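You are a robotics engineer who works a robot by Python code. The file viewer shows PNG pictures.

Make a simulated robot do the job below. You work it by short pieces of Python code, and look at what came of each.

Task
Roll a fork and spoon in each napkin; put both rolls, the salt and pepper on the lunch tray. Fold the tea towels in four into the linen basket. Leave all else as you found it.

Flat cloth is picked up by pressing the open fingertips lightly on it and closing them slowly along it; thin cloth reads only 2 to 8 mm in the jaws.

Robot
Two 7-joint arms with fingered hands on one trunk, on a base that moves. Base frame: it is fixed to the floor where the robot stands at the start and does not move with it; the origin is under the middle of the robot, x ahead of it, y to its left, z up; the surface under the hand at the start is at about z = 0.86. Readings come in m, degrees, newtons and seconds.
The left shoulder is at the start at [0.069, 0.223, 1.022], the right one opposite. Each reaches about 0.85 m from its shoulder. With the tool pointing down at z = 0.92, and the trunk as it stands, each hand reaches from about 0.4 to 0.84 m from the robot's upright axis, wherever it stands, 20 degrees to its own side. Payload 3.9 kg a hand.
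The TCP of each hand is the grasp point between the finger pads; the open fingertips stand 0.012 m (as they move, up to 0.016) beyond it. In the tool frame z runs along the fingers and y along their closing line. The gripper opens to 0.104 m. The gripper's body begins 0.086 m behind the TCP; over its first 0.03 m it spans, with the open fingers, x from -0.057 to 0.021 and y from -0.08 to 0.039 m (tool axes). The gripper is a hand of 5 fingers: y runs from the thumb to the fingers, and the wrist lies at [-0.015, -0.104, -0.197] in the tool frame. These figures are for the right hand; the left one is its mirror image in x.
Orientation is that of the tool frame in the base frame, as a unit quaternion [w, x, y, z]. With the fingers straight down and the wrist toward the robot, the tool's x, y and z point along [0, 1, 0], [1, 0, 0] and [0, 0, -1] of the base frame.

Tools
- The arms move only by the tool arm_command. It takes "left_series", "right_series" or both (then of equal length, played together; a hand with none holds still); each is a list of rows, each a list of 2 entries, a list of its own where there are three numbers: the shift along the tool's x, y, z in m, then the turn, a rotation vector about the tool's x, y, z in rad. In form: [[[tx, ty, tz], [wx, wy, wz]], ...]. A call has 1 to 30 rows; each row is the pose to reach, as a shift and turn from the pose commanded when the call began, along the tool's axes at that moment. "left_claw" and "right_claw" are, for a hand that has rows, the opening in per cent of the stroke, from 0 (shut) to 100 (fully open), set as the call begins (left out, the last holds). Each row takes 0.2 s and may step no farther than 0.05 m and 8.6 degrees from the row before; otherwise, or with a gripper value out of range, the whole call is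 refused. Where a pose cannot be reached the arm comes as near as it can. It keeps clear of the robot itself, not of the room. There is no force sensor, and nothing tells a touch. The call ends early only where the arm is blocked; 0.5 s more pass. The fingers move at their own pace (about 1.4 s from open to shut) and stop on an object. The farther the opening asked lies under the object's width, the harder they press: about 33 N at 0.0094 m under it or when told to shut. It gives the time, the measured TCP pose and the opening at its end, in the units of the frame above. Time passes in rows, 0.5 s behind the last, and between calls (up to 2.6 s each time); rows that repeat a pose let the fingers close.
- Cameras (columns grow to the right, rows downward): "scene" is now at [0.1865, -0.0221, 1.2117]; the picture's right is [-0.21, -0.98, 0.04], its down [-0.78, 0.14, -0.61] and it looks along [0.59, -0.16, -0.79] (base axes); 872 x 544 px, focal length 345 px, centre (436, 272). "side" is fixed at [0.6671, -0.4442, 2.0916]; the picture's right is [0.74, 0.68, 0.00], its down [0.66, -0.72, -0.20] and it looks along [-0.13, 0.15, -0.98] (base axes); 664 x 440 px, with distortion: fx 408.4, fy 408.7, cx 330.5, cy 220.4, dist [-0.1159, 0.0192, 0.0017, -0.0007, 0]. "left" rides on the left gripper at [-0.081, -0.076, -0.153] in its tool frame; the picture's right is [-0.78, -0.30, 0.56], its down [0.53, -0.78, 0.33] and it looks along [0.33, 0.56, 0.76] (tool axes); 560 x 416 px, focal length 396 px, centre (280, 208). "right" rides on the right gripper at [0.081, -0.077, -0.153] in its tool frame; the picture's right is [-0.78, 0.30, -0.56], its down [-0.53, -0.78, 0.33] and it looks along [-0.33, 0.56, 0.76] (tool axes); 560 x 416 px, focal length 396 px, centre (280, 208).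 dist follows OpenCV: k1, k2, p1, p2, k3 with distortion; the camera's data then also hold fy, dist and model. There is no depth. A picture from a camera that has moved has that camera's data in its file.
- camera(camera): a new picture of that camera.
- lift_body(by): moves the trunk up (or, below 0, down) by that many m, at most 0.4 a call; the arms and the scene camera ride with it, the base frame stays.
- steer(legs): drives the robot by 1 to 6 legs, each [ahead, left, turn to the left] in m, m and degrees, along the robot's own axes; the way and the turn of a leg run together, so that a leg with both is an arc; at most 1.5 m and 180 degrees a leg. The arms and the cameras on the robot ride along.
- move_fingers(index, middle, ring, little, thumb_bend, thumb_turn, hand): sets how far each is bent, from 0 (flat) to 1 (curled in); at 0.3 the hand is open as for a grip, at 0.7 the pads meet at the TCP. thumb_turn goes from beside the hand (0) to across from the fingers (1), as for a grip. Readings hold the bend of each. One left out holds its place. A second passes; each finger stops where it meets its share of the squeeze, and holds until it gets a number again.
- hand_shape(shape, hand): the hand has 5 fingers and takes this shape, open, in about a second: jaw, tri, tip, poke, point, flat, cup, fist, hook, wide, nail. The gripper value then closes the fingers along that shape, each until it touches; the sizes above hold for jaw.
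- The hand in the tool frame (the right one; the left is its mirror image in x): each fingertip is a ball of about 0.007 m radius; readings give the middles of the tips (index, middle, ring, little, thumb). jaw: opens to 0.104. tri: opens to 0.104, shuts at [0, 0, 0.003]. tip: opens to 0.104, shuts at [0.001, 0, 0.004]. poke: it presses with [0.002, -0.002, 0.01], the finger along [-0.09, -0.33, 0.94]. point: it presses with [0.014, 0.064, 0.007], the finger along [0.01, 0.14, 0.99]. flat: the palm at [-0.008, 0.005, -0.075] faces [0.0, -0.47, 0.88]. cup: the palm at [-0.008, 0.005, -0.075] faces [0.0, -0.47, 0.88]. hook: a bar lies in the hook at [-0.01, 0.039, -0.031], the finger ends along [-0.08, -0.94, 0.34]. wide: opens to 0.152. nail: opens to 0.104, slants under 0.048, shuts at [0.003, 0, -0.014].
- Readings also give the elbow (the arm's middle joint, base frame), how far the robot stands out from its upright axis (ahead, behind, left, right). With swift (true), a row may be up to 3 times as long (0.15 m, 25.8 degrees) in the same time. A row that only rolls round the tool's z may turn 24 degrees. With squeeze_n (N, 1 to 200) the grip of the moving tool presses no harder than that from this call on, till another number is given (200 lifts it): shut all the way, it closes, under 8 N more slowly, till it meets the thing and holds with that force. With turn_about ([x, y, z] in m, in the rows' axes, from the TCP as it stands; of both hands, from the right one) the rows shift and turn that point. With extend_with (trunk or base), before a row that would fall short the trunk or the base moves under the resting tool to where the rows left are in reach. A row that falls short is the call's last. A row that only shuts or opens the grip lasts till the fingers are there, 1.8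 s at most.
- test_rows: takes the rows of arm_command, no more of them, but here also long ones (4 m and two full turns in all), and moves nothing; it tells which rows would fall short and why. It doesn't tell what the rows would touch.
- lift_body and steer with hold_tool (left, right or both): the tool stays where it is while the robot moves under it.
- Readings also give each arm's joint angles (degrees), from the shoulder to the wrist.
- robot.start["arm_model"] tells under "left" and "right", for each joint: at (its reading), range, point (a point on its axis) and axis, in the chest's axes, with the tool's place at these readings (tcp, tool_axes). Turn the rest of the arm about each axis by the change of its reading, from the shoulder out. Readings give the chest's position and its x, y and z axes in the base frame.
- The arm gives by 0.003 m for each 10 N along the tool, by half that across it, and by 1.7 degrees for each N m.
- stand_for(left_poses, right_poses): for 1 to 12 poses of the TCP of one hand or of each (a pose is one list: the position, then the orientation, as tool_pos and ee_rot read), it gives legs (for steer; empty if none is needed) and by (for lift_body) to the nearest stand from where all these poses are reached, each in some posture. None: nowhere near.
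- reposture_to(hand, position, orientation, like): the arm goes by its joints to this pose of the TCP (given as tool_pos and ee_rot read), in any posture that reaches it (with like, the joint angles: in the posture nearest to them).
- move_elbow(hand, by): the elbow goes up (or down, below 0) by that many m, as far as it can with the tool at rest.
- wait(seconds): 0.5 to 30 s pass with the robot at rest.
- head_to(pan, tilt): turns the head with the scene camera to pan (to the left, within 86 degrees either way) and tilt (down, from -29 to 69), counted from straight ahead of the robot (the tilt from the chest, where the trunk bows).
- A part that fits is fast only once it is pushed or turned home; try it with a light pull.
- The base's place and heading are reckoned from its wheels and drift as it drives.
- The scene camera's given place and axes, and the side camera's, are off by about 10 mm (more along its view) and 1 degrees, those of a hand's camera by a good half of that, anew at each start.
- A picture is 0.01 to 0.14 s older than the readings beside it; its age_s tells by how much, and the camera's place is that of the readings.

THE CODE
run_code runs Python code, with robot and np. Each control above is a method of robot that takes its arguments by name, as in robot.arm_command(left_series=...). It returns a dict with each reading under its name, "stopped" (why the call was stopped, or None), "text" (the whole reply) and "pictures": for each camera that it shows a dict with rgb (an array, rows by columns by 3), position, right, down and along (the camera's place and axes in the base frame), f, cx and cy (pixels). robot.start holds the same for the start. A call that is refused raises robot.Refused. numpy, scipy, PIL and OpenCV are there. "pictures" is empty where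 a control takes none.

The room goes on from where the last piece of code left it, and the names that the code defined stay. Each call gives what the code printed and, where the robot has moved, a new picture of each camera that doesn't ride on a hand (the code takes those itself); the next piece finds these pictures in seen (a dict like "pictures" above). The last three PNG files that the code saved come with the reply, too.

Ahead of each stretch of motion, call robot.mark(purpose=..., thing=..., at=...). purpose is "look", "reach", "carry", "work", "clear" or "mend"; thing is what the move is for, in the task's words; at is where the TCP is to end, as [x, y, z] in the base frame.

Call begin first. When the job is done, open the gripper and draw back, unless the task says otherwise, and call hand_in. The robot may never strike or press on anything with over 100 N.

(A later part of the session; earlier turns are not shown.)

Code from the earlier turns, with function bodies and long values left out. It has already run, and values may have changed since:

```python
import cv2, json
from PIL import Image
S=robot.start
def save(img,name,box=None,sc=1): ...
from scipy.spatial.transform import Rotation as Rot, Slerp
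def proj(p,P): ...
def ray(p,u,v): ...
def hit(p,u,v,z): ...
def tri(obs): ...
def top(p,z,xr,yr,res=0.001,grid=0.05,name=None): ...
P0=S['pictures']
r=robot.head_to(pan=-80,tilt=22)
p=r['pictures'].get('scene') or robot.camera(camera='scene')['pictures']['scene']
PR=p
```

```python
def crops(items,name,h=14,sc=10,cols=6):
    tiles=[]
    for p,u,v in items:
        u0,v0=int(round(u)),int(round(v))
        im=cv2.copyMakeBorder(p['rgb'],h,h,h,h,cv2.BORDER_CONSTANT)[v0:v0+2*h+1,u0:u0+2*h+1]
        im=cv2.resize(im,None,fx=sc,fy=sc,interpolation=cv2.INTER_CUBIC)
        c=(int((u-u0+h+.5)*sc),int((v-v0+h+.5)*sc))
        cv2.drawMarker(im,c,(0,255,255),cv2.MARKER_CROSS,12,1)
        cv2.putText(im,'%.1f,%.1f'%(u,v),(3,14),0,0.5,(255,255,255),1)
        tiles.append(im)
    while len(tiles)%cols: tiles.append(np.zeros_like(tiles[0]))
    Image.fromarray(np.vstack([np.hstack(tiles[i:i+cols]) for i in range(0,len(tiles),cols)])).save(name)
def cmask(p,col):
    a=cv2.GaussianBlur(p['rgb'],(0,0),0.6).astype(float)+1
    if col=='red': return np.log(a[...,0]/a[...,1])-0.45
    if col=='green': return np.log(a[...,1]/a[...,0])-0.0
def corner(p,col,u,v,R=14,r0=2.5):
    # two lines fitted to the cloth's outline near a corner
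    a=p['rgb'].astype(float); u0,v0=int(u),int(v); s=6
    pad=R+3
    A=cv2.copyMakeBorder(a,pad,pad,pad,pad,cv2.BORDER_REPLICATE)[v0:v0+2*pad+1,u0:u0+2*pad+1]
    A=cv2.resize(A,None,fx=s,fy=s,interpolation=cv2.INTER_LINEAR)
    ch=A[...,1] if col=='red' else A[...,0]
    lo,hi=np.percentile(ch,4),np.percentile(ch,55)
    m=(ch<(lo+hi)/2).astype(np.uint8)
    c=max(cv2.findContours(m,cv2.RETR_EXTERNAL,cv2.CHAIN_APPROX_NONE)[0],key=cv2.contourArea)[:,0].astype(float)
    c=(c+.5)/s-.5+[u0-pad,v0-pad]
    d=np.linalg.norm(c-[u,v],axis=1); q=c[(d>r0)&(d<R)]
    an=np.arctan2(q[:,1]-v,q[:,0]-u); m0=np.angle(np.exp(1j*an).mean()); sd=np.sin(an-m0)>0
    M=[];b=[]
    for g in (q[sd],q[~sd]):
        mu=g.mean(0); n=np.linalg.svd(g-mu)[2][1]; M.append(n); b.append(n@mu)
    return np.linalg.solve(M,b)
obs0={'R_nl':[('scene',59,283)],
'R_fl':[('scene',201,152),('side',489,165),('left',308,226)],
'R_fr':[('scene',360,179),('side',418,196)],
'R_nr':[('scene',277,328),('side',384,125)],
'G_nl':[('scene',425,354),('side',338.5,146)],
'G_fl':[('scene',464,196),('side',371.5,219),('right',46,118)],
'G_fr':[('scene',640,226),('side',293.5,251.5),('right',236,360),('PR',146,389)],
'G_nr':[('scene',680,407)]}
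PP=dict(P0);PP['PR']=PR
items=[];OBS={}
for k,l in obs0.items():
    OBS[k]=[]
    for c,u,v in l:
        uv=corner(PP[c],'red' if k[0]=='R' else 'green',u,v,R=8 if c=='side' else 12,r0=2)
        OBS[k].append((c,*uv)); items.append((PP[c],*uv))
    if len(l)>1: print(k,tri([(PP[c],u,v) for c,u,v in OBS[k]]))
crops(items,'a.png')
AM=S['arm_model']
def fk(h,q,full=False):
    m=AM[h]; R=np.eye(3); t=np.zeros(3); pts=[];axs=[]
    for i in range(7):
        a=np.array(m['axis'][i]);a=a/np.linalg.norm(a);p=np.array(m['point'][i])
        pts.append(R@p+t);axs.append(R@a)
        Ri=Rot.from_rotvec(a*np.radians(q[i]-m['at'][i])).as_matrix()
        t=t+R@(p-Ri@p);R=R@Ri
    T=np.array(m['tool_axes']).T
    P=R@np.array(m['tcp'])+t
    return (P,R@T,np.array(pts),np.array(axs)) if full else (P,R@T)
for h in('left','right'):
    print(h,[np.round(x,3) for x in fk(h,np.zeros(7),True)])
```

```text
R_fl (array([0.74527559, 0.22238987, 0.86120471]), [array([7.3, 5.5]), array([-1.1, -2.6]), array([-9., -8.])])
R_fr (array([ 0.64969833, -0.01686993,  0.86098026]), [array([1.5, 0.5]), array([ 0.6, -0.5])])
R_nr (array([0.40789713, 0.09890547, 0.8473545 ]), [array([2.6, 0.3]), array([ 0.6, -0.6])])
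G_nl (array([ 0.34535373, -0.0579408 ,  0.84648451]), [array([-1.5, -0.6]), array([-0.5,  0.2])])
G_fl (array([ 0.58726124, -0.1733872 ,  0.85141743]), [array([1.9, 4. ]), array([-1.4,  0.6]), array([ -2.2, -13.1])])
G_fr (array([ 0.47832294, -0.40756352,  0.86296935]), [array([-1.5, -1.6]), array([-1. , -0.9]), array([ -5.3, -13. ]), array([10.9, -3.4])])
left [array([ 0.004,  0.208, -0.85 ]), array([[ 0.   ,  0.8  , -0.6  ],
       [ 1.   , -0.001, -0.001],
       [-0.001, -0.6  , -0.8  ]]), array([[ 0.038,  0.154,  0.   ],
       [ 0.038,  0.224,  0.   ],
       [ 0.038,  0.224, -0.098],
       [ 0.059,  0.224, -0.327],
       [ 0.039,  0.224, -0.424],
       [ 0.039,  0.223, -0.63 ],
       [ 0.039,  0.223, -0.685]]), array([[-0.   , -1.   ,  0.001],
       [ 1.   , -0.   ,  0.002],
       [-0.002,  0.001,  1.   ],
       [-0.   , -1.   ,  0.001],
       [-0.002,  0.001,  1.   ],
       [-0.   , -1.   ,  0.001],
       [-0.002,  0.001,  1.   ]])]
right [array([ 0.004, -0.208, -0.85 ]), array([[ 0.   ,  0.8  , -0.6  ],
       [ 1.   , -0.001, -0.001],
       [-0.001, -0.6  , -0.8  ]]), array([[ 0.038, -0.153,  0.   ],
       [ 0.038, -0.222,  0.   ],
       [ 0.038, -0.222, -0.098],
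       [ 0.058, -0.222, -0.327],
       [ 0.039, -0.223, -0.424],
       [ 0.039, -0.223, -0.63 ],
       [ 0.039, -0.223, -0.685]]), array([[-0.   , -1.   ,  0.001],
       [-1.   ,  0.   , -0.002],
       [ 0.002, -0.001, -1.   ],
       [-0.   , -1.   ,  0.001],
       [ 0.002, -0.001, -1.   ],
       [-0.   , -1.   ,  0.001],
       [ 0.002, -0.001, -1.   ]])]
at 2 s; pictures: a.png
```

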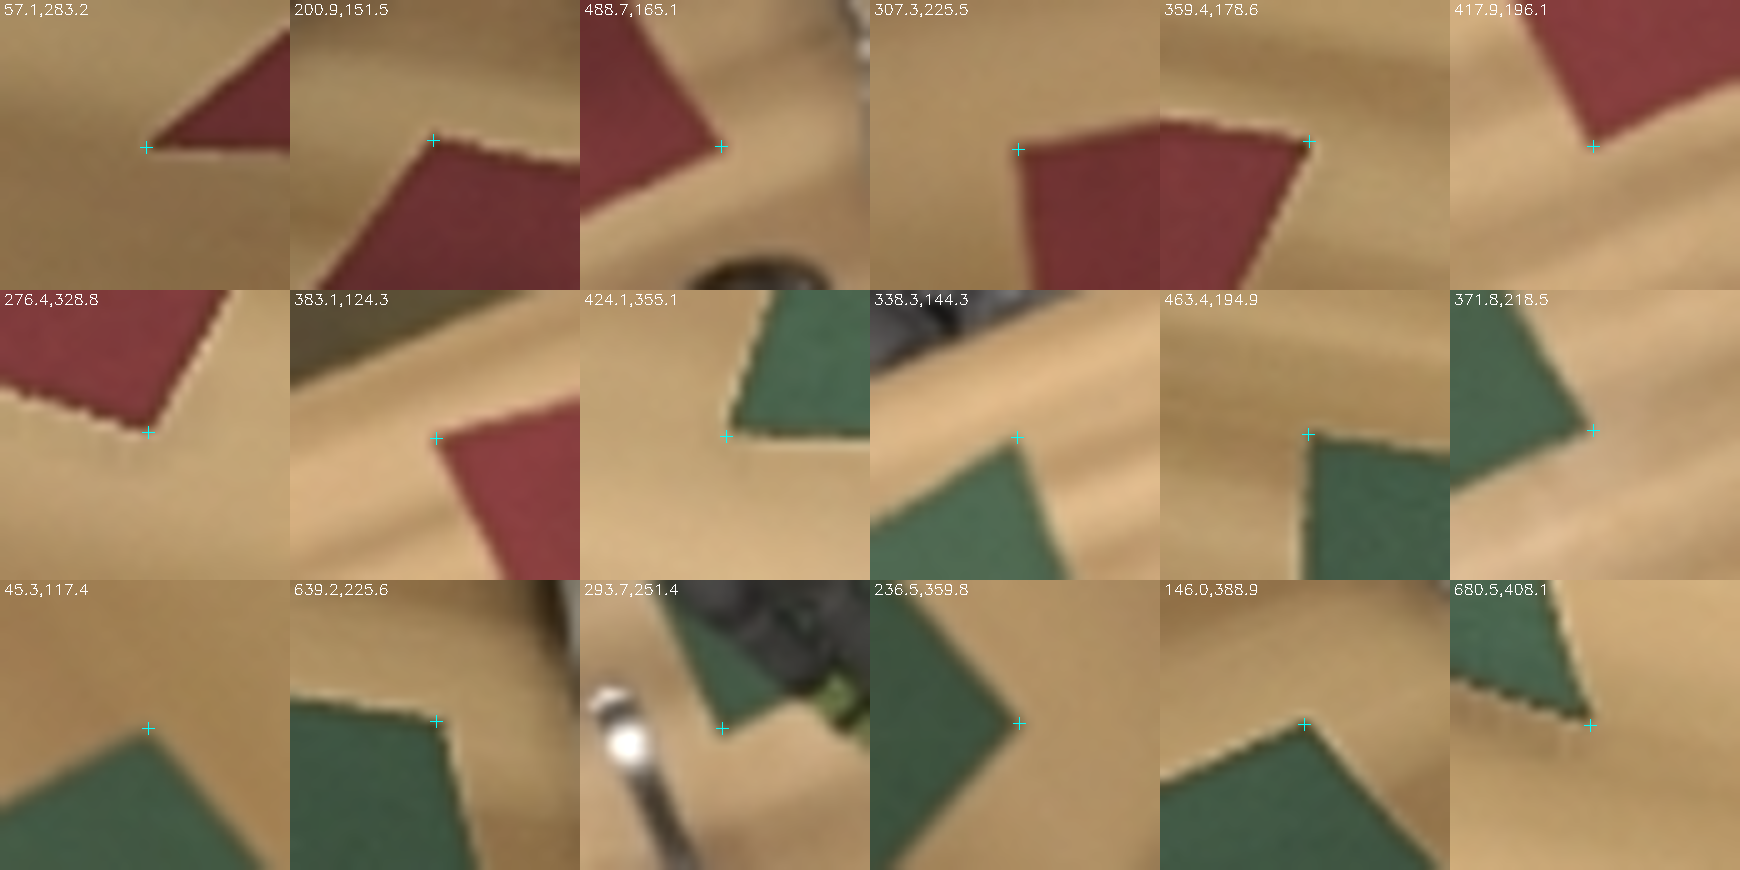

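```python
from scipy.optimize import least_squares
def Rz(a): return Rot.from_euler('z',a,degrees=True).as_matrix()
RD=np.array([[0,1,0],[1,0,0],[0,0,-1.]])
def ori(yaw=0,pitch=0,roll=0):
    # yaw: heading of tool y; pitch>0: fingers point forward (along tool y) ; roll about tool y
    return Rz(yaw)@RD@Rot.from_euler('x',-pitch,degrees=True).as_matrix()@Rot.from_euler('y',roll,degrees=True).as_matrix()
def ik(h,P,R,cp,cR,q0=None,n=8,seed=0,w0=0.0):
    rg=np.array(AM[h]['range']);Pc=cR.T@(np.array(P)-cp);Rc=cR.T@R
    mid=rg.mean(1);half=(rg[:,1]-rg[:,0])/2
    rs=np.random.RandomState(seed);out=[]
    for i in range(n):
        qi=np.clip(q0,rg[:,0]+.5,rg[:,1]-.5) if (i==0 and q0 is not None) else mid+half*rs.uniform(-.7,.7,7)
        def f(q):
            p,r=fk(h,q)
            return np.r_[(p-Pc)*100,Rot.from_matrix(r@Rc.T).as_rotvec()*20,0.05*((q-mid)/half)**3,w0*(q-qi)]
        s=least_squares(f,qi,bounds=(rg[:,0],rg[:,1]),max_nfev=40)
        e=np.linalg.norm(s.fun[:6]); mg=np.min(np.minimum(s.x-rg[:,0],rg[:,1]-s.x))
        out.append((e,mg,s.x,cp+cR@fk(h,s.x,True)[2][3]))
    ok=[o for o in out if o[0]<0.15]
    return max(ok,key=lambda o:o[1]) if ok else min(out,key=lambda o:o[0])
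print(ori(0,30)[:,2])
tests=[('right',(0.35,-0.09),20),('right',(0.6,-0.09),20),('right',(0.80,0.07),75),('right',(0.68,-0.16),90),('left',(0.6,0.18),-90),('left',(0.67,0.03),0),('right',(0.53,0),0),('right',(0.4,-0.09),0)]
for cz,cx,pit in[(1.029,0.032,12),(1.15,0.02,6),(1.27,0.0,0)]:
    cR=Rot.from_euler('y',pit,degrees=True).as_matrix();cp=np.array([cx,0,cz]);print(cz)
    for h,(x,y),yaw in tests:
        e,mg,q,el=ik(h,(x,y,0.87),ori(yaw),cp,cR,n=5)
        print('  ',h,x,y,yaw,'e%.2f m%.0f'%(e,mg),np.round(q),np.round(el,2))
save(P0['scene']['rgb'],'a.png',box=(90,90,350,210),sc=6)
save(P0['scene']['rgb'],'b.png',box=(470,80,700,250),sc=6)
save(P0['left']['rgb'],'c.png',box=(230,110,500,350),sc=5)
```

```text
[ 0.5        0.        -0.8660254]
1.029
   right 0.35 -0.09 20 e1.60 m0 [  96.   40.  -69.  144. -113.   98. -103.] [ 0.33 -0.42  1.  ]
   right 0.6 -0.09 20 e0.00 m40 [ 96.  34. -74.  97.  62. -75.  42.] [ 0.35 -0.39  1.  ]
   right 0.8 0.07 75 e7.65 m5 [103. -12. -66.   7.  98. -58. -61.] [ 0.39 -0.14  1.04]
   right 0.68 -0.16 90 e0.00 m16 [101.  11. -56.  18.  94. -95. -81.] [ 0.39 -0.27  1.03]
   left 0.6 0.18 -90 e0.00 m33 [100.  37. -78.  66. -63.  82. 118.] [0.34 0.41 1.02]
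   left 0.67 0.03 0 e0.00 m38 [ 111.   15.  -97.   73. -113.   70. -116.] [0.39 0.29 1.07]
   right 0.53 0 0 e0.00 m35 [ 118.   19. -100.  105. -114.   80.  -90.] [ 0.37 -0.31  1.1 ]
   right 0.4 -0.09 0 e0.00 m5 [ 122.   37.  -99.  139. -113.   88.  -76.] [ 0.33 -0.4   1.11]
1.15
   right 0.35 -0.09 20 e0.32 m0 [  69.   45.  -84.  144. -147.   88. -105.] [ 0.28 -0.44  1.04]
   right 0.6 -0.09 20 e0.00 m48 [ 73.  32. -71.  93.  48. -67.  40.] [ 0.32 -0.38  1.04]
   right 0.8 0.07 75 e8.89 m4 [ 88. -19.  93.   7. 124.  51. 103.] [ 0.37 -0.14  1.1 ]
   right 0.68 -0.16 90 e0.81 m5 [ 87.   6. -51.   7.  88. -85. -94.] [ 0.38 -0.24  1.11]
   left 0.6 0.18 -90 e0.00 m39 [ 79.  34. -71.  60. -72.  76. 110.] [0.33 0.39 1.07]
   left 0.67 0.03 0 e0.00 m36 [  89.   13.  -93.   68. -128.   64. -115.] [0.38 0.28 1.1 ]
   right 0.53 0 0 e0.00 m31 [  94.   18. -102.  102. -133.   77.  -88.] [ 0.37 -0.31  1.13]
   right 0.4 -0.09 0 e0.00 m9 [  85.   37.  -98.  135. -143.   92.  -80.] [ 0.33 -0.41  1.09]
1.27
   right 0.35 -0.09 20 e0.00 m15 [  56.   44. -100.  129.   13.  -71.   80.] [ 0.24 -0.44  1.13]
   right 0.6 -0.09 20 e0.00 m49 [ 54.  26. -70.  77.  39. -54.  34.] [ 0.29 -0.35  1.1 ]
   right 0.8 0.07 75 e12.47 m4 [ 72. -19.  98.   7. 123.  38.  93.] [ 0.34 -0.14  1.17]
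   right 0.68 -0.16 90 e3.92 m3 [ 70.   0.  59.   7. 161.  73.  74.] [ 0.35 -0.24  1.17]
   left 0.6 0.18 -90 e0.00 m32 [ 60.  18. -51.  34. -91.  78.  91.] [0.32 0.31 1.13]
   left 0.67 0.03 0 e0.00 m28 [  74.    5. -103.   47. -128.   47. -115.] [0.35 0.23 1.18]
   right 0.53 0 0 e0.00 m30 [ 36.   7. -53.  87.   4. -81.  52.] [ 0.24 -0.25  1.01]
   right 0.4 -0.09 0 e0.00 m24 [  0.   6. -28. 120. -12. -85.  28.] [ 0.06 -0.25  0.94]
at 2 s; pictures: a.png, b.png, c.png
```

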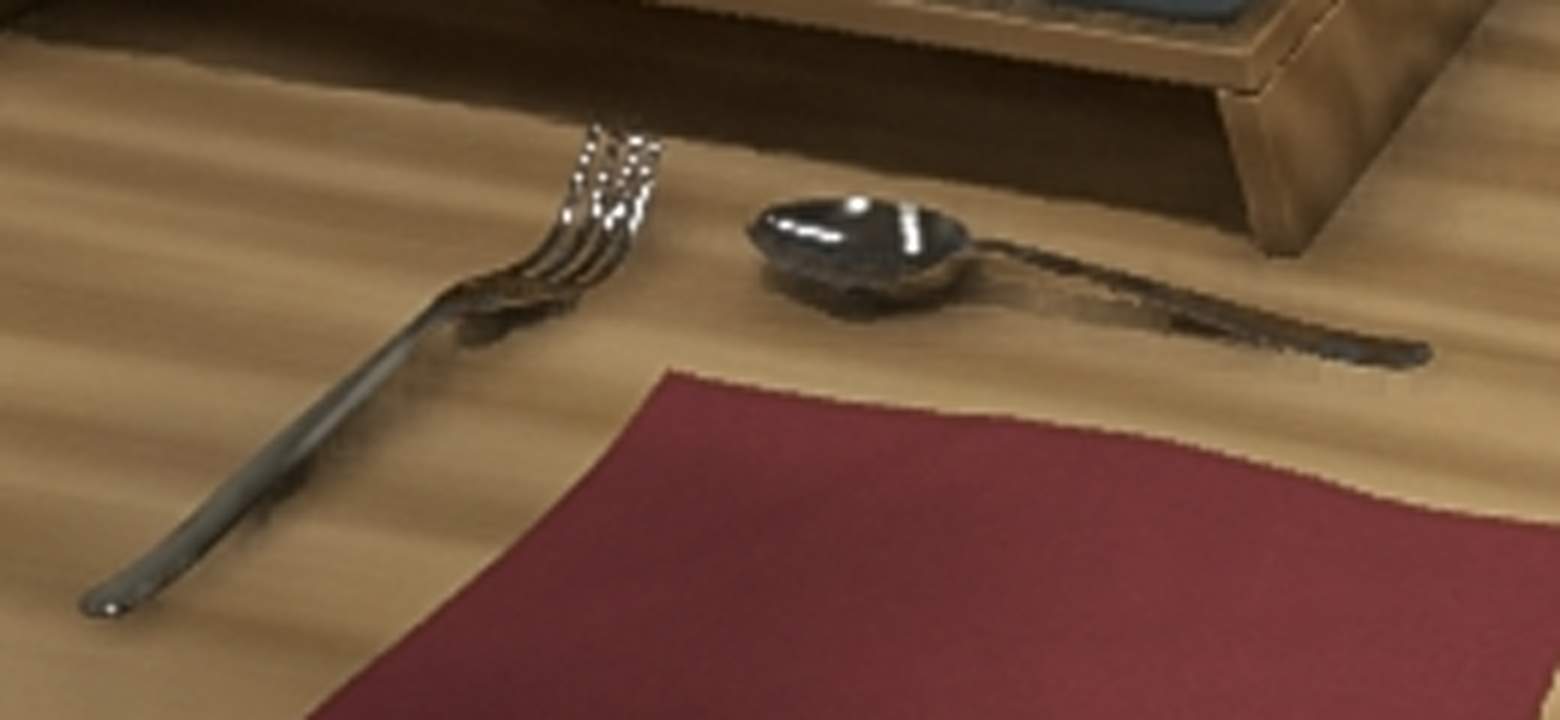

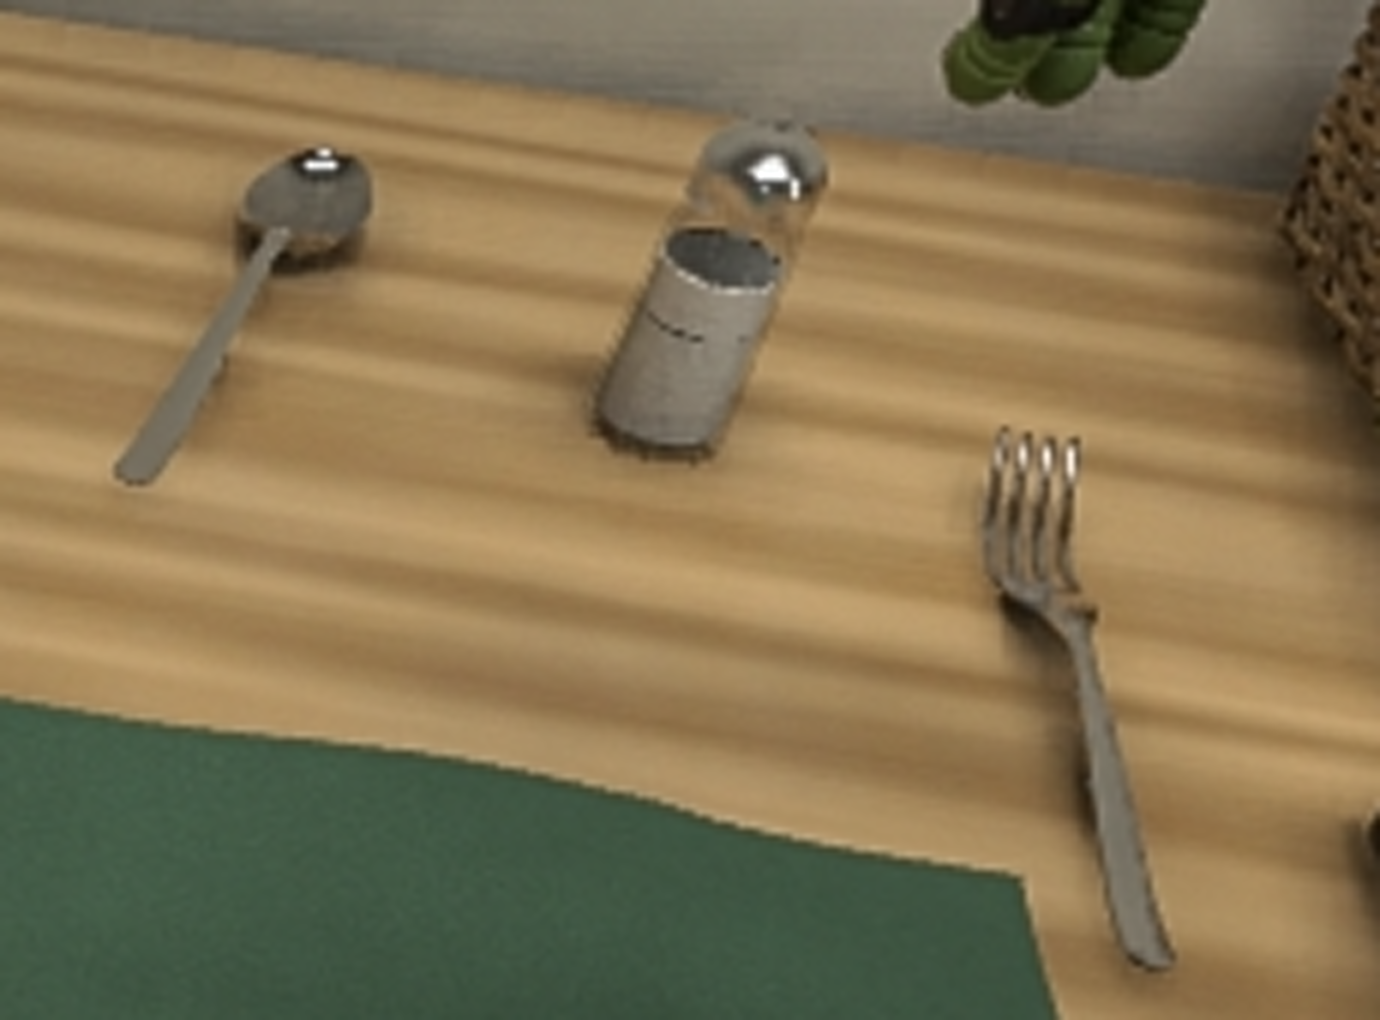

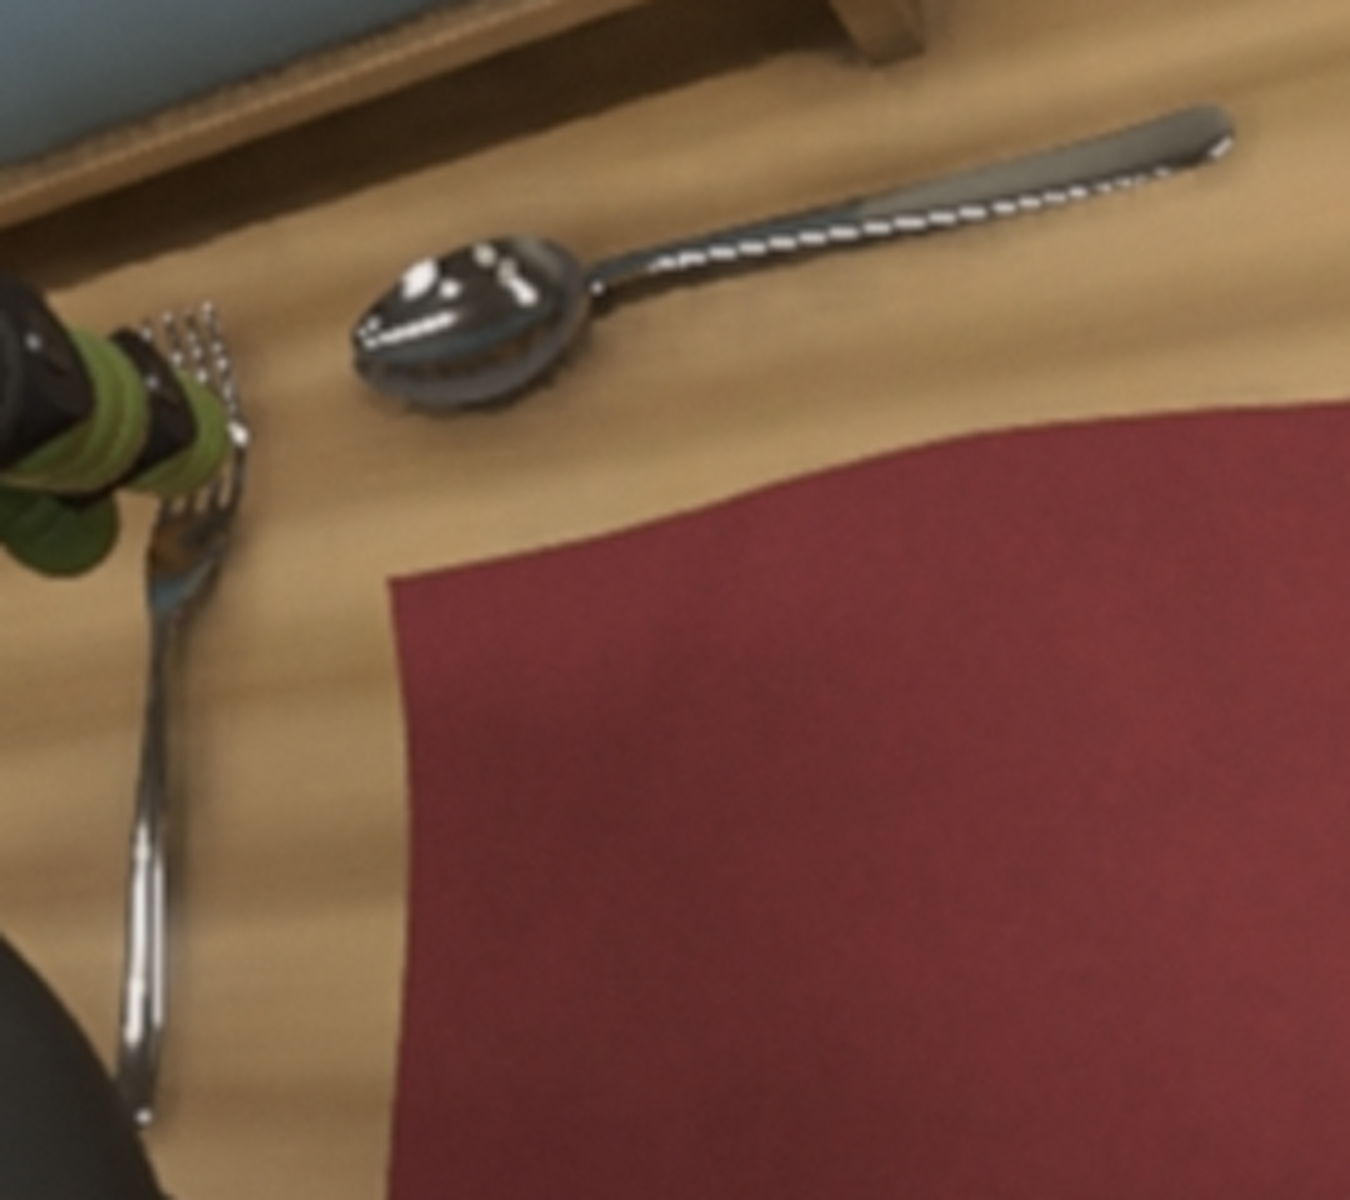

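```python
from scipy.interpolate import PchipInterpolator, CubicSpline
def q2R(q): return Rot.from_quat([q[1],q[2],q[3],q[0]]).as_matrix()
def R2q(R):
    x,y,z,w=Rot.from_matrix(R).as_quat(); return [float(w),float(x),float(y),float(z)]
LAST=r
CMD={}
def sync(r,hs=('left','right')):
    global LAST
    LAST=r
    for h in hs: CMD[h]=(np.array(r[h+'_tool_pos']),q2R(r[h+'_ee_rot']))
sync(r)
def show(r,hs=('left','right'),tips=False):
    print('t',r['time'],'stopped',r['stopped'])
    for h in hs:
        print(' ',h,'pos',r[h+'_tool_pos'],'err mm',np.round((np.array(r[h+'_tool_pos'])-CMD[h][0])*1000,1),'rot err %.1f'%np.degrees(Rot.from_matrix(q2R(r[h+'_ee_rot'])@CMD[h][1].T).magnitude()),'w',r[h+'_width'],'bend',r[h+'_bend'],'q',r[h+'_joint angles'],'elb',r[h+'_elbow'])
        if tips: print('    tips',r[h+'_fingertips'])
def plan(W,v=0.04,w=7.5,n=None,ease=True):
    # W: {hand:[(pos,R),...]} equal counts; smooth path through the waypoints, common timing
    full={h:[CMD[h]]+[(np.array(p,float),R) for p,R in l] for h,l in W.items()}
    m=len(next(iter(full.values())))
    vs=np.broadcast_to(v,(m-1,))
    seg=[max(max(np.linalg.norm(l[i+1][0]-l[i][0])/vs[i],np.degrees(Rot.from_matrix(l[i][1].T@l[i+1][1]).magnitude())/w) for l in full.values())+1e-3 for i in range(m-1)]
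    s=np.r_[0,np.cumsum(seg)]
    N=n or int(np.ceil(s[-1]+(1 if ease else 0)))
    while True:
        if ease and N>2:
            ww=np.ones(N);ww[0]=ww[-1]=0.5
        else: ww=np.ones(N)
        ts=np.minimum(np.cumsum(ww)/ww.sum()*s[-1],s[-1])
        out={};ok=True
        for h,l in full.items():
            Ps=PchipInterpolator(s,np.array([a for a,b in l]))(ts)
            Rs=Slerp(s,Rot.from_matrix([b for a,b in l]))(ts).as_matrix()
            out[h]=list(zip(Ps,Rs)); pr=l[0]
            for a in out[h]:
                if np.linalg.norm(a[0]-pr[0])>0.049 or np.degrees(Rot.from_matrix(pr[1].T@a[1]).magnitude())>8.4: ok=False
                pr=a
        if ok: return out
        N+=1
def torows(h,l):
    P,R=CMD[h]
    return [[(R.T@(p-P)).tolist(),Rot.from_matrix(R.T@r).as_rotvec().tolist()] for p,r in l]
def play(pl,lc=None,rc=None,quiet=False,**kw):
    global LAST
    N=len(next(iter(pl.values())));k=int(np.ceil(N/30));ch=int(np.ceil(N/k))
    for i in range(0,N,ch):
        a={h+'_series':torows(h,l[i:i+ch]) for h,l in pl.items()}
        if i==0:
            if lc is not None: a['left_claw']=float(lc)
            if rc is not None: a['right_claw']=float(rc)
        r=robot.arm_command(**a,**kw); LAST=r
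        for h,l in pl.items(): CMD[h]=l[i:i+ch][-1]
        if r['stopped']:
            print('STOP',r['text']); show(r,list(pl)); sync(r,list(pl)); raise RuntimeError('stopped')
    if not quiet: show(r,list(pl))
    return r
def go(left=None,right=None,lc=None,rc=None,v=0.04,w=7.5,n=None,hold=0,ease=True,**kw):
    W={h:l for h,l in(('left',left),('right',right)) if l is not None}
    pl=plan(W,v,w,n,ease)
    for h in pl: pl[h]+= [pl[h][-1]]*hold
    return play(pl,lc,rc,**kw)
def grip(lc=None,rc=None,n=1,**kw):
    pl={h:[CMD[h]]*n for h,c in(('left',lc),('right',rc)) if c is not None}
    return play(pl,lc,rc,**kw)
def test(left=None,right=None,v=0.04,w=7.5):
    W={h:l for h,l in(('left',left),('right',right)) if l is not None}
    pl=plan(W,v,w)
    N=len(next(iter(pl.values()))); idx=np.unique(np.linspace(0,N-1,min(N,30)).round().astype(int))
    r=robot.test_rows(**{h+'_series':torows(h,[l[i] for i in idx]) for h,l in pl.items()}); print(r['text'])
def cam(c): return robot.camera(camera=c)['pictures'][c]
def chest(r=None):
    r=r or LAST
    return np.array(r['chest position']),np.array(r['chest axes']).T
print('basket rim corner',tri([(P0['side'],258,297),(PR,218,277)]),tri([(P0['side'],299,394),(PR,137,220)]),tri([(P0['side'],121,358),(PR,384,237)]))
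print('salt top',tri([(P0['side'],341,295.5),(P0['scene'],597.5,106)]))
print('fork end',tri([(P0['side'],283,248.5),(P0['scene'],661.5,240.5),(PR,178,389)]))
print('fork tip',tri([(P0['side'],307.5,307.5),(P0['scene'],643,152),(P0['right'],356,263)]))
print('spoon end',tri([(P0['side'],376.5,252.5),(P0['scene'],492,160),(P0['right'],163,107)]))
print('spoon neck',tri([(P0['side'],383.5,294),(P0['scene'],516,118.5),(P0['right'],265,90)]))
cp,cR=chest()
for P,yaw,ro in[((0.53,-0.46,0.96),67,0),((0.53,-0.46,0.87),67,0),((0.745,-0.30,0.87),52,-8),((0.745,-0.30,0.87),52,8),((0.47,-0.265,0.87),-23,0)]:
    e,mg,q,el=ik('right',P,ori(yaw,0,ro),cp,cR,q0=[96,34,-74,97,62,-75,0],n=1); print(P,yaw,ori(yaw,0,ro)[:,2].round(2),'e%.2f m%.0f'%(e,mg),np.round(q),np.round(el,2))
```

```text
basket rim corner (array([ 0.51168796, -0.56722805,  0.94909101]), [array([ 1.1, -0. ]), array([ 2. , -0.4])]) (array([ 0.77254195, -0.67442686,  0.95618089]), [array([ 2.3, -0.4]), array([ 3.9, -0.4])]) (array([ 0.34778004, -0.95351701,  0.94989508]), [array([1. , 0.3]), array([ 1. , -0.3])])
salt top (array([ 0.67524568, -0.41130096,  0.94036041]), [array([-0.4,  0.1]), array([-0.6, -0.1])])
fork end (array([ 0.45029261, -0.42163669,  0.85911711]), [array([-0.1, -0.6]), array([-5.8, -2.1]), array([ 6.9, -2.5])])
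fork tip (array([ 0.62333793, -0.50383055,  0.87665272]), [array([-1.8, -0.1]), array([1. , 1.5]), array([-1.1, -7.4])])
spoon end (array([ 0.66688217, -0.24442878,  0.85400389]), [array([-1.8,  0.6]), array([0.6, 3.4]), array([ -0.6, -10.4])])
spoon neck (array([ 0.76491691, -0.32428631,  0.86916334]), [array([-1.3,  0.6]), array([1.8, 3.7]), array([-0.5, -9.7])])
(0.53, -0.46, 0.96) 67 [ 0.  0. -1.] e0.00 m18 [111.  65. -76.  60. 117. -97. -64.] [ 0.22 -0.51  1.05]
(0.53, -0.46, 0.87) 67 [ 0.  0. -1.] e0.00 m26 [ 93.  68. -67.  65. 115. -89. -68.] [ 0.21 -0.52  1.01]
(0.745, -0.3, 0.87) 52 [ 0.11 -0.09 -0.99] e0.00 m25 [ 99.  25. -54.  27.  83. -75. -58.] [ 0.37 -0.35  1.01]
(0.745, -0.3, 0.87) 52 [-0.11  0.09 -0.99] e2.73 m5 [103.  19. -49.   7.  85. -80. -62.] [ 0.38 -0.31  1.04]
(0.47, -0.265, 0.87) -23 [ 0.  0. -1.] e0.00 m14 [113.  63. -93. 130.  62. -92.  88.] [ 0.23 -0.51  1.05]
at 2 s; pictures: none, as the robot has not moved
```

```python
F=np.array([0.531,-0.459,0.87]);Rf=ori(66,0,-5)
test(right=[(F+[0,0,0.07],Rf),(F,Rf),(F+[0,0,.06],Rf),((0.47,-0.265,0.88),ori(-23,0,-5)),((0.6,-0.25,0.97),ori(30)),((0.745,-0.30,0.87),ori(52,0,-8))])
q0=np.array(LAST['right_joint angles']);q1=ik('right',F+[0,0,.07],Rf,cp,cR,q0=[108,65,-75,60,115,-95,-64],n=1)[2]
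for t in np.linspace(0,1,7):
    p,R,pts,_=fk('right',q0+(q1-q0)*t,True);print(np.round(cp+cR@p,3),np.round(cp+cR@pts[3],2))
```

```text
right hand would fall short: row 30 (row 30: joint 1, 2 at its end (1 is at the shoulder); short by 0.026 m and 2.0 degrees; another posture of the arm reaches the last pose; with extend_with the robot looks for a place from which the rows are in reach)
right fingertips at the last pose, as now bent (base frame): [[0.774, -0.251, 0.867], [0.788, -0.26, 0.868], [0.801, -0.27, 0.874], [0.81, -0.279, 0.895], [0.707, -0.347, 0.869]]
[ 0.469 -0.342  1.033] [ 0.1  -0.5   1.19]
[ 0.451 -0.435  1.033] [ 0.07 -0.53  1.14]
[ 0.437 -0.493  1.005] [ 0.06 -0.54  1.09]
[ 0.441 -0.514  0.966] [ 0.07 -0.55  1.05]
[ 0.463 -0.506  0.935] [ 0.11 -0.55  1.02]
[ 0.496 -0.483  0.924] [ 0.16 -0.54  1.01]
[ 0.531 -0.459  0.94 ] [ 0.2  -0.52  1.03]
at 2 s; pictures: scene, side
```

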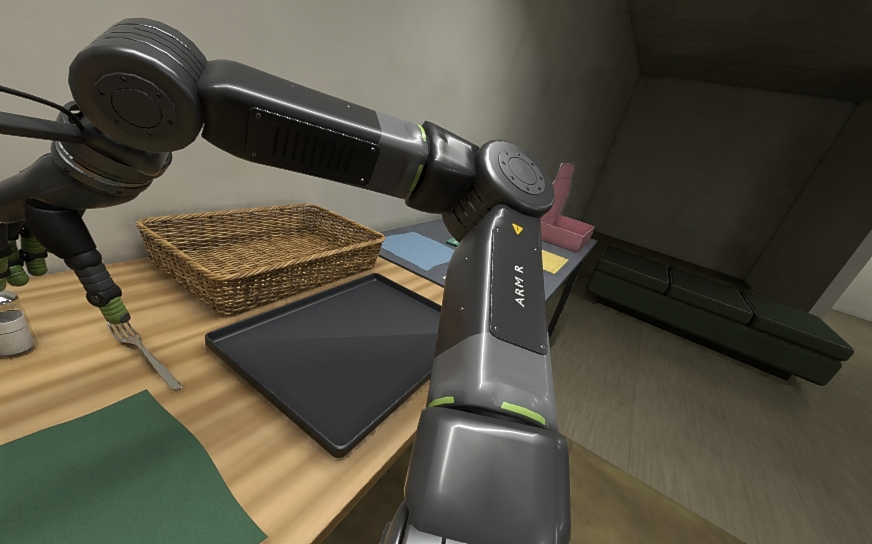

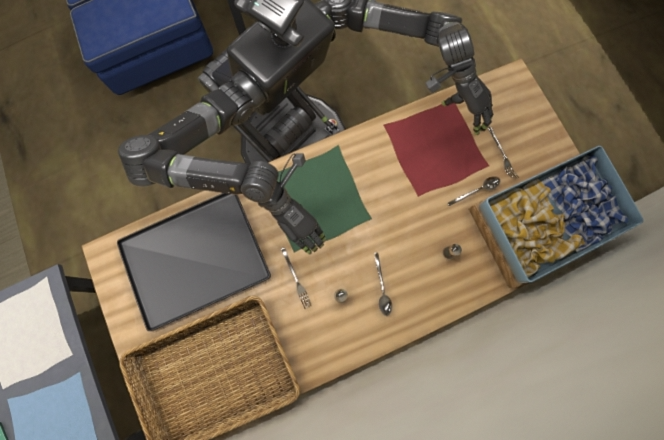

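```python
Pa=np.array([0.52,-0.44,1.02])
e,mg,q1,el=ik('right',Pa,Rf,cp,cR,q0=[118,55,-75,60,115,-100,-64],n=1);print(e,mg,q1)
zs=[]
for t in np.linspace(0,1,9):
    p,R,pts,_=fk('right',q0+(q1-q0)*t,True);zs.append((cp+cR@p)[2]);print(np.round(cp+cR@p,3),np.round(cp+cR@pts[3],2))
assert min(zs)>0.985 and e<0.1
robot.mark(purpose="reach",thing="fork for the green napkin",at=F.tolist())
r=robot.head_to(pan=-30,tilt=38)
r=robot.reposture_to(hand='right',position=Pa.tolist(),orientation=R2q(Rf),like=q1.tolist());LAST=r
CMD['right']=(Pa,Rf);show(r)
PA=cam('right');SA=cam('scene');save(PA['rgb'],'a.png',sc=2)
```

```text
0.00010493390261010942 17.644194728310623 [118.4343082   66.01913958 -75.50464976  66.77333184 115.89387063
 -97.35580527 -57.03862395]
[ 0.469 -0.342  1.033] [ 0.1  -0.5   1.19]
[ 0.453 -0.417  1.042] [ 0.07 -0.52  1.15]
[ 0.437 -0.47   1.031] [ 0.05 -0.54  1.11]
[ 0.431 -0.498  1.009] [ 0.06 -0.55  1.07]
[ 0.437 -0.505  0.986] [ 0.08 -0.55  1.04]
[ 0.455 -0.495  0.971] [ 0.11 -0.55  1.02]
[ 0.479 -0.476  0.971] [ 0.15 -0.54  1.02]
[ 0.502 -0.456  0.987] [ 0.18 -0.53  1.04]
[ 0.52 -0.44  1.02] [ 0.21 -0.51  1.07]
Traceback (most recent call last):
  File "code8", line 7, in <module>
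    assert min(zs)>0.985 and e<0.1
           ^^^^^^^^^^^^^^^^^^^^^^^
AssertionError
at 2 s; pictures: none, as the robot has not moved
```

```python
Pa=np.array([0.52,-0.40,1.04]);Ra=ori(55,0,-5)
e,mg,q1,el=ik('right',Pa,Ra,cp,cR,q0=[118,55,-75,60,115,-100,-64],n=1);print(e,mg,q1)
zs=[]
for t in np.linspace(0,1,9):
    p,R,pts,_=fk('right',q0+(q1-q0)*t,True);th=cp+cR@(p+R@[0,-.06,0.01]);zs.append((cp+cR@p)[2]);print(np.round(cp+cR@p,3),np.round(th,3),np.round(cp+cR@pts[3],2))
assert min(zs)>0.98 and e<0.1
robot.mark(purpose="reach",thing="fork for the green napkin",at=F.tolist())
r=robot.head_to(pan=-30,tilt=38)
r=robot.reposture_to(hand='right',position=Pa.tolist(),orientation=R2q(Ra),like=q1.tolist());LAST=r
CMD['right']=(Pa,Ra);show(r)
PA=cam('right');SA=cam('scene');save(PA['rgb'],'a.png',sc=2)
```

```text
7.913058206985534e-05 22.788574727612996 [118.56772994  66.64457559 -72.09825743  77.64350035 110.73237828
 -92.21142527 -37.85560558]
[ 0.469 -0.342  1.033] [ 0.409 -0.342  1.024] [ 0.1  -0.5   1.19]
[ 0.454 -0.409  1.043] [ 0.394 -0.406  1.031] [ 0.07 -0.52  1.15]
[ 0.44  -0.455  1.035] [ 0.38  -0.453  1.023] [ 0.05 -0.54  1.11]
[ 0.436 -0.478  1.017] [ 0.376 -0.48   1.005] [ 0.05 -0.55  1.07]
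[ 0.444 -0.481  0.999] [ 0.385 -0.49   0.986] [ 0.07 -0.55  1.04]
[ 0.461 -0.468  0.989] [ 0.405 -0.487  0.975] [ 0.1  -0.55  1.02]
[ 0.483 -0.445  0.992] [ 0.432 -0.475  0.977] [ 0.14 -0.54  1.02]
[ 0.504 -0.421  1.009] [ 0.461 -0.461  0.995] [ 0.18 -0.53  1.04]
[ 0.52 -0.4   1.04] [ 0.486 -0.45   1.03 ] [ 0.21 -0.52  1.07]
t 8.2 stopped None
  left pos [0.5824, 0.1621, 1.0735] err mm [-0.5  0.   0. ] rot err 0.0 w 0.1036 bend [0.3, 0.3, 0.3, 0.3, 0.3, 0.97] q [105.2, 27.5, -46.8, 88.9, 57.6, -112.1, 43.5] elb [0.3645, 0.3635, 1.0564]
  right pos [0.5205, -0.3999, 1.0394] err mm [ 0.5  0.1 -0.6] rot err 0.2 w 0.1036 bend [0.3, 0.3, 0.3, 0.3, 0.3, 0.97] q [113.3, 66.3, -65.0, 78.4, 108.3, -93.8, -37.0] elb [0.211, -0.5183, 1.0641]
at 8 s; pictures: scene, side, a.png
```

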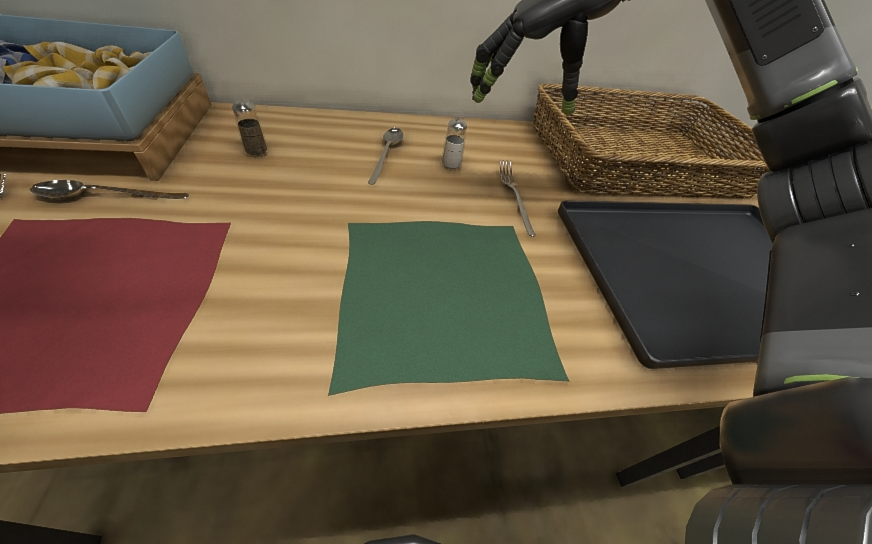

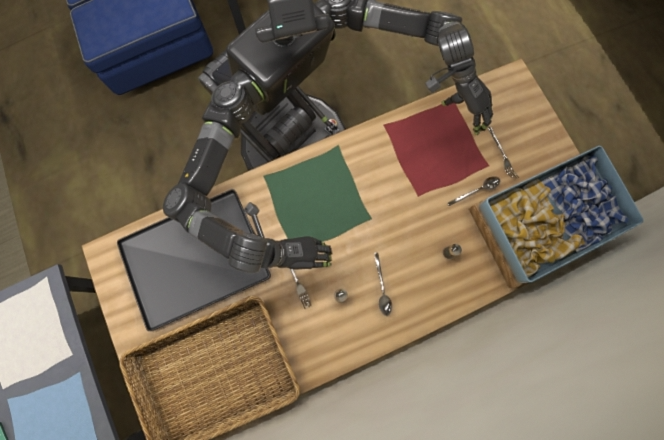

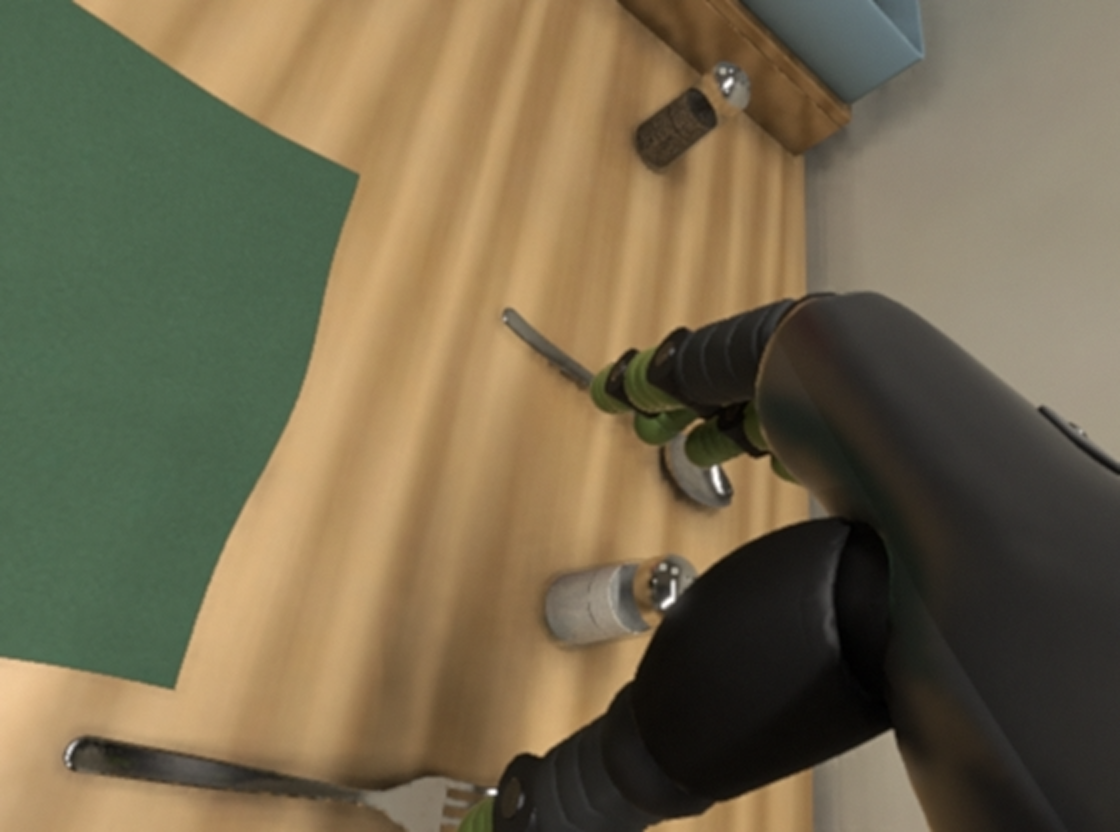

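```python
SD1=seen['side']
r=go(right=[(F+[0,0,0.05],Rf)],rc=32,v=0.03,tips=True) if False else go(right=[(F+[0,0,0.05],Rf)],rc=32,v=0.03)
print(r['right_fingertips'], list(r['pictures']))
PB=cam('right');SB=cam('scene');RB=r;save(PB['rgb'],'a.png',sc=2);save(SB['rgb'],'b.png',box=(420,100,620,260),sc=6)
```

```text
t 9.9 stopped None
  right pos [0.5308, -0.4599, 0.921] err mm [-0.2 -0.9  1. ] rot err 0.3 w 0.0341 bend [0.59, 0.58, 0.57, 0.57, 0.57, 1.0] q [99.4, 70.0, -68.1, 69.8, 114.3, -88.2, -64.5] elb [0.1959, -0.5264, 1.0272]
[[0.0059, 0.022, 0.0025], [-0.0114, 0.0228, 0.004], [-0.0262, 0.0236, -0.0003], [-0.0427, 0.0257, -0.0114], [-0.0007, -0.0245, 0.0027]] []
at 10 s; pictures: scene, side, a.png, b.png
```

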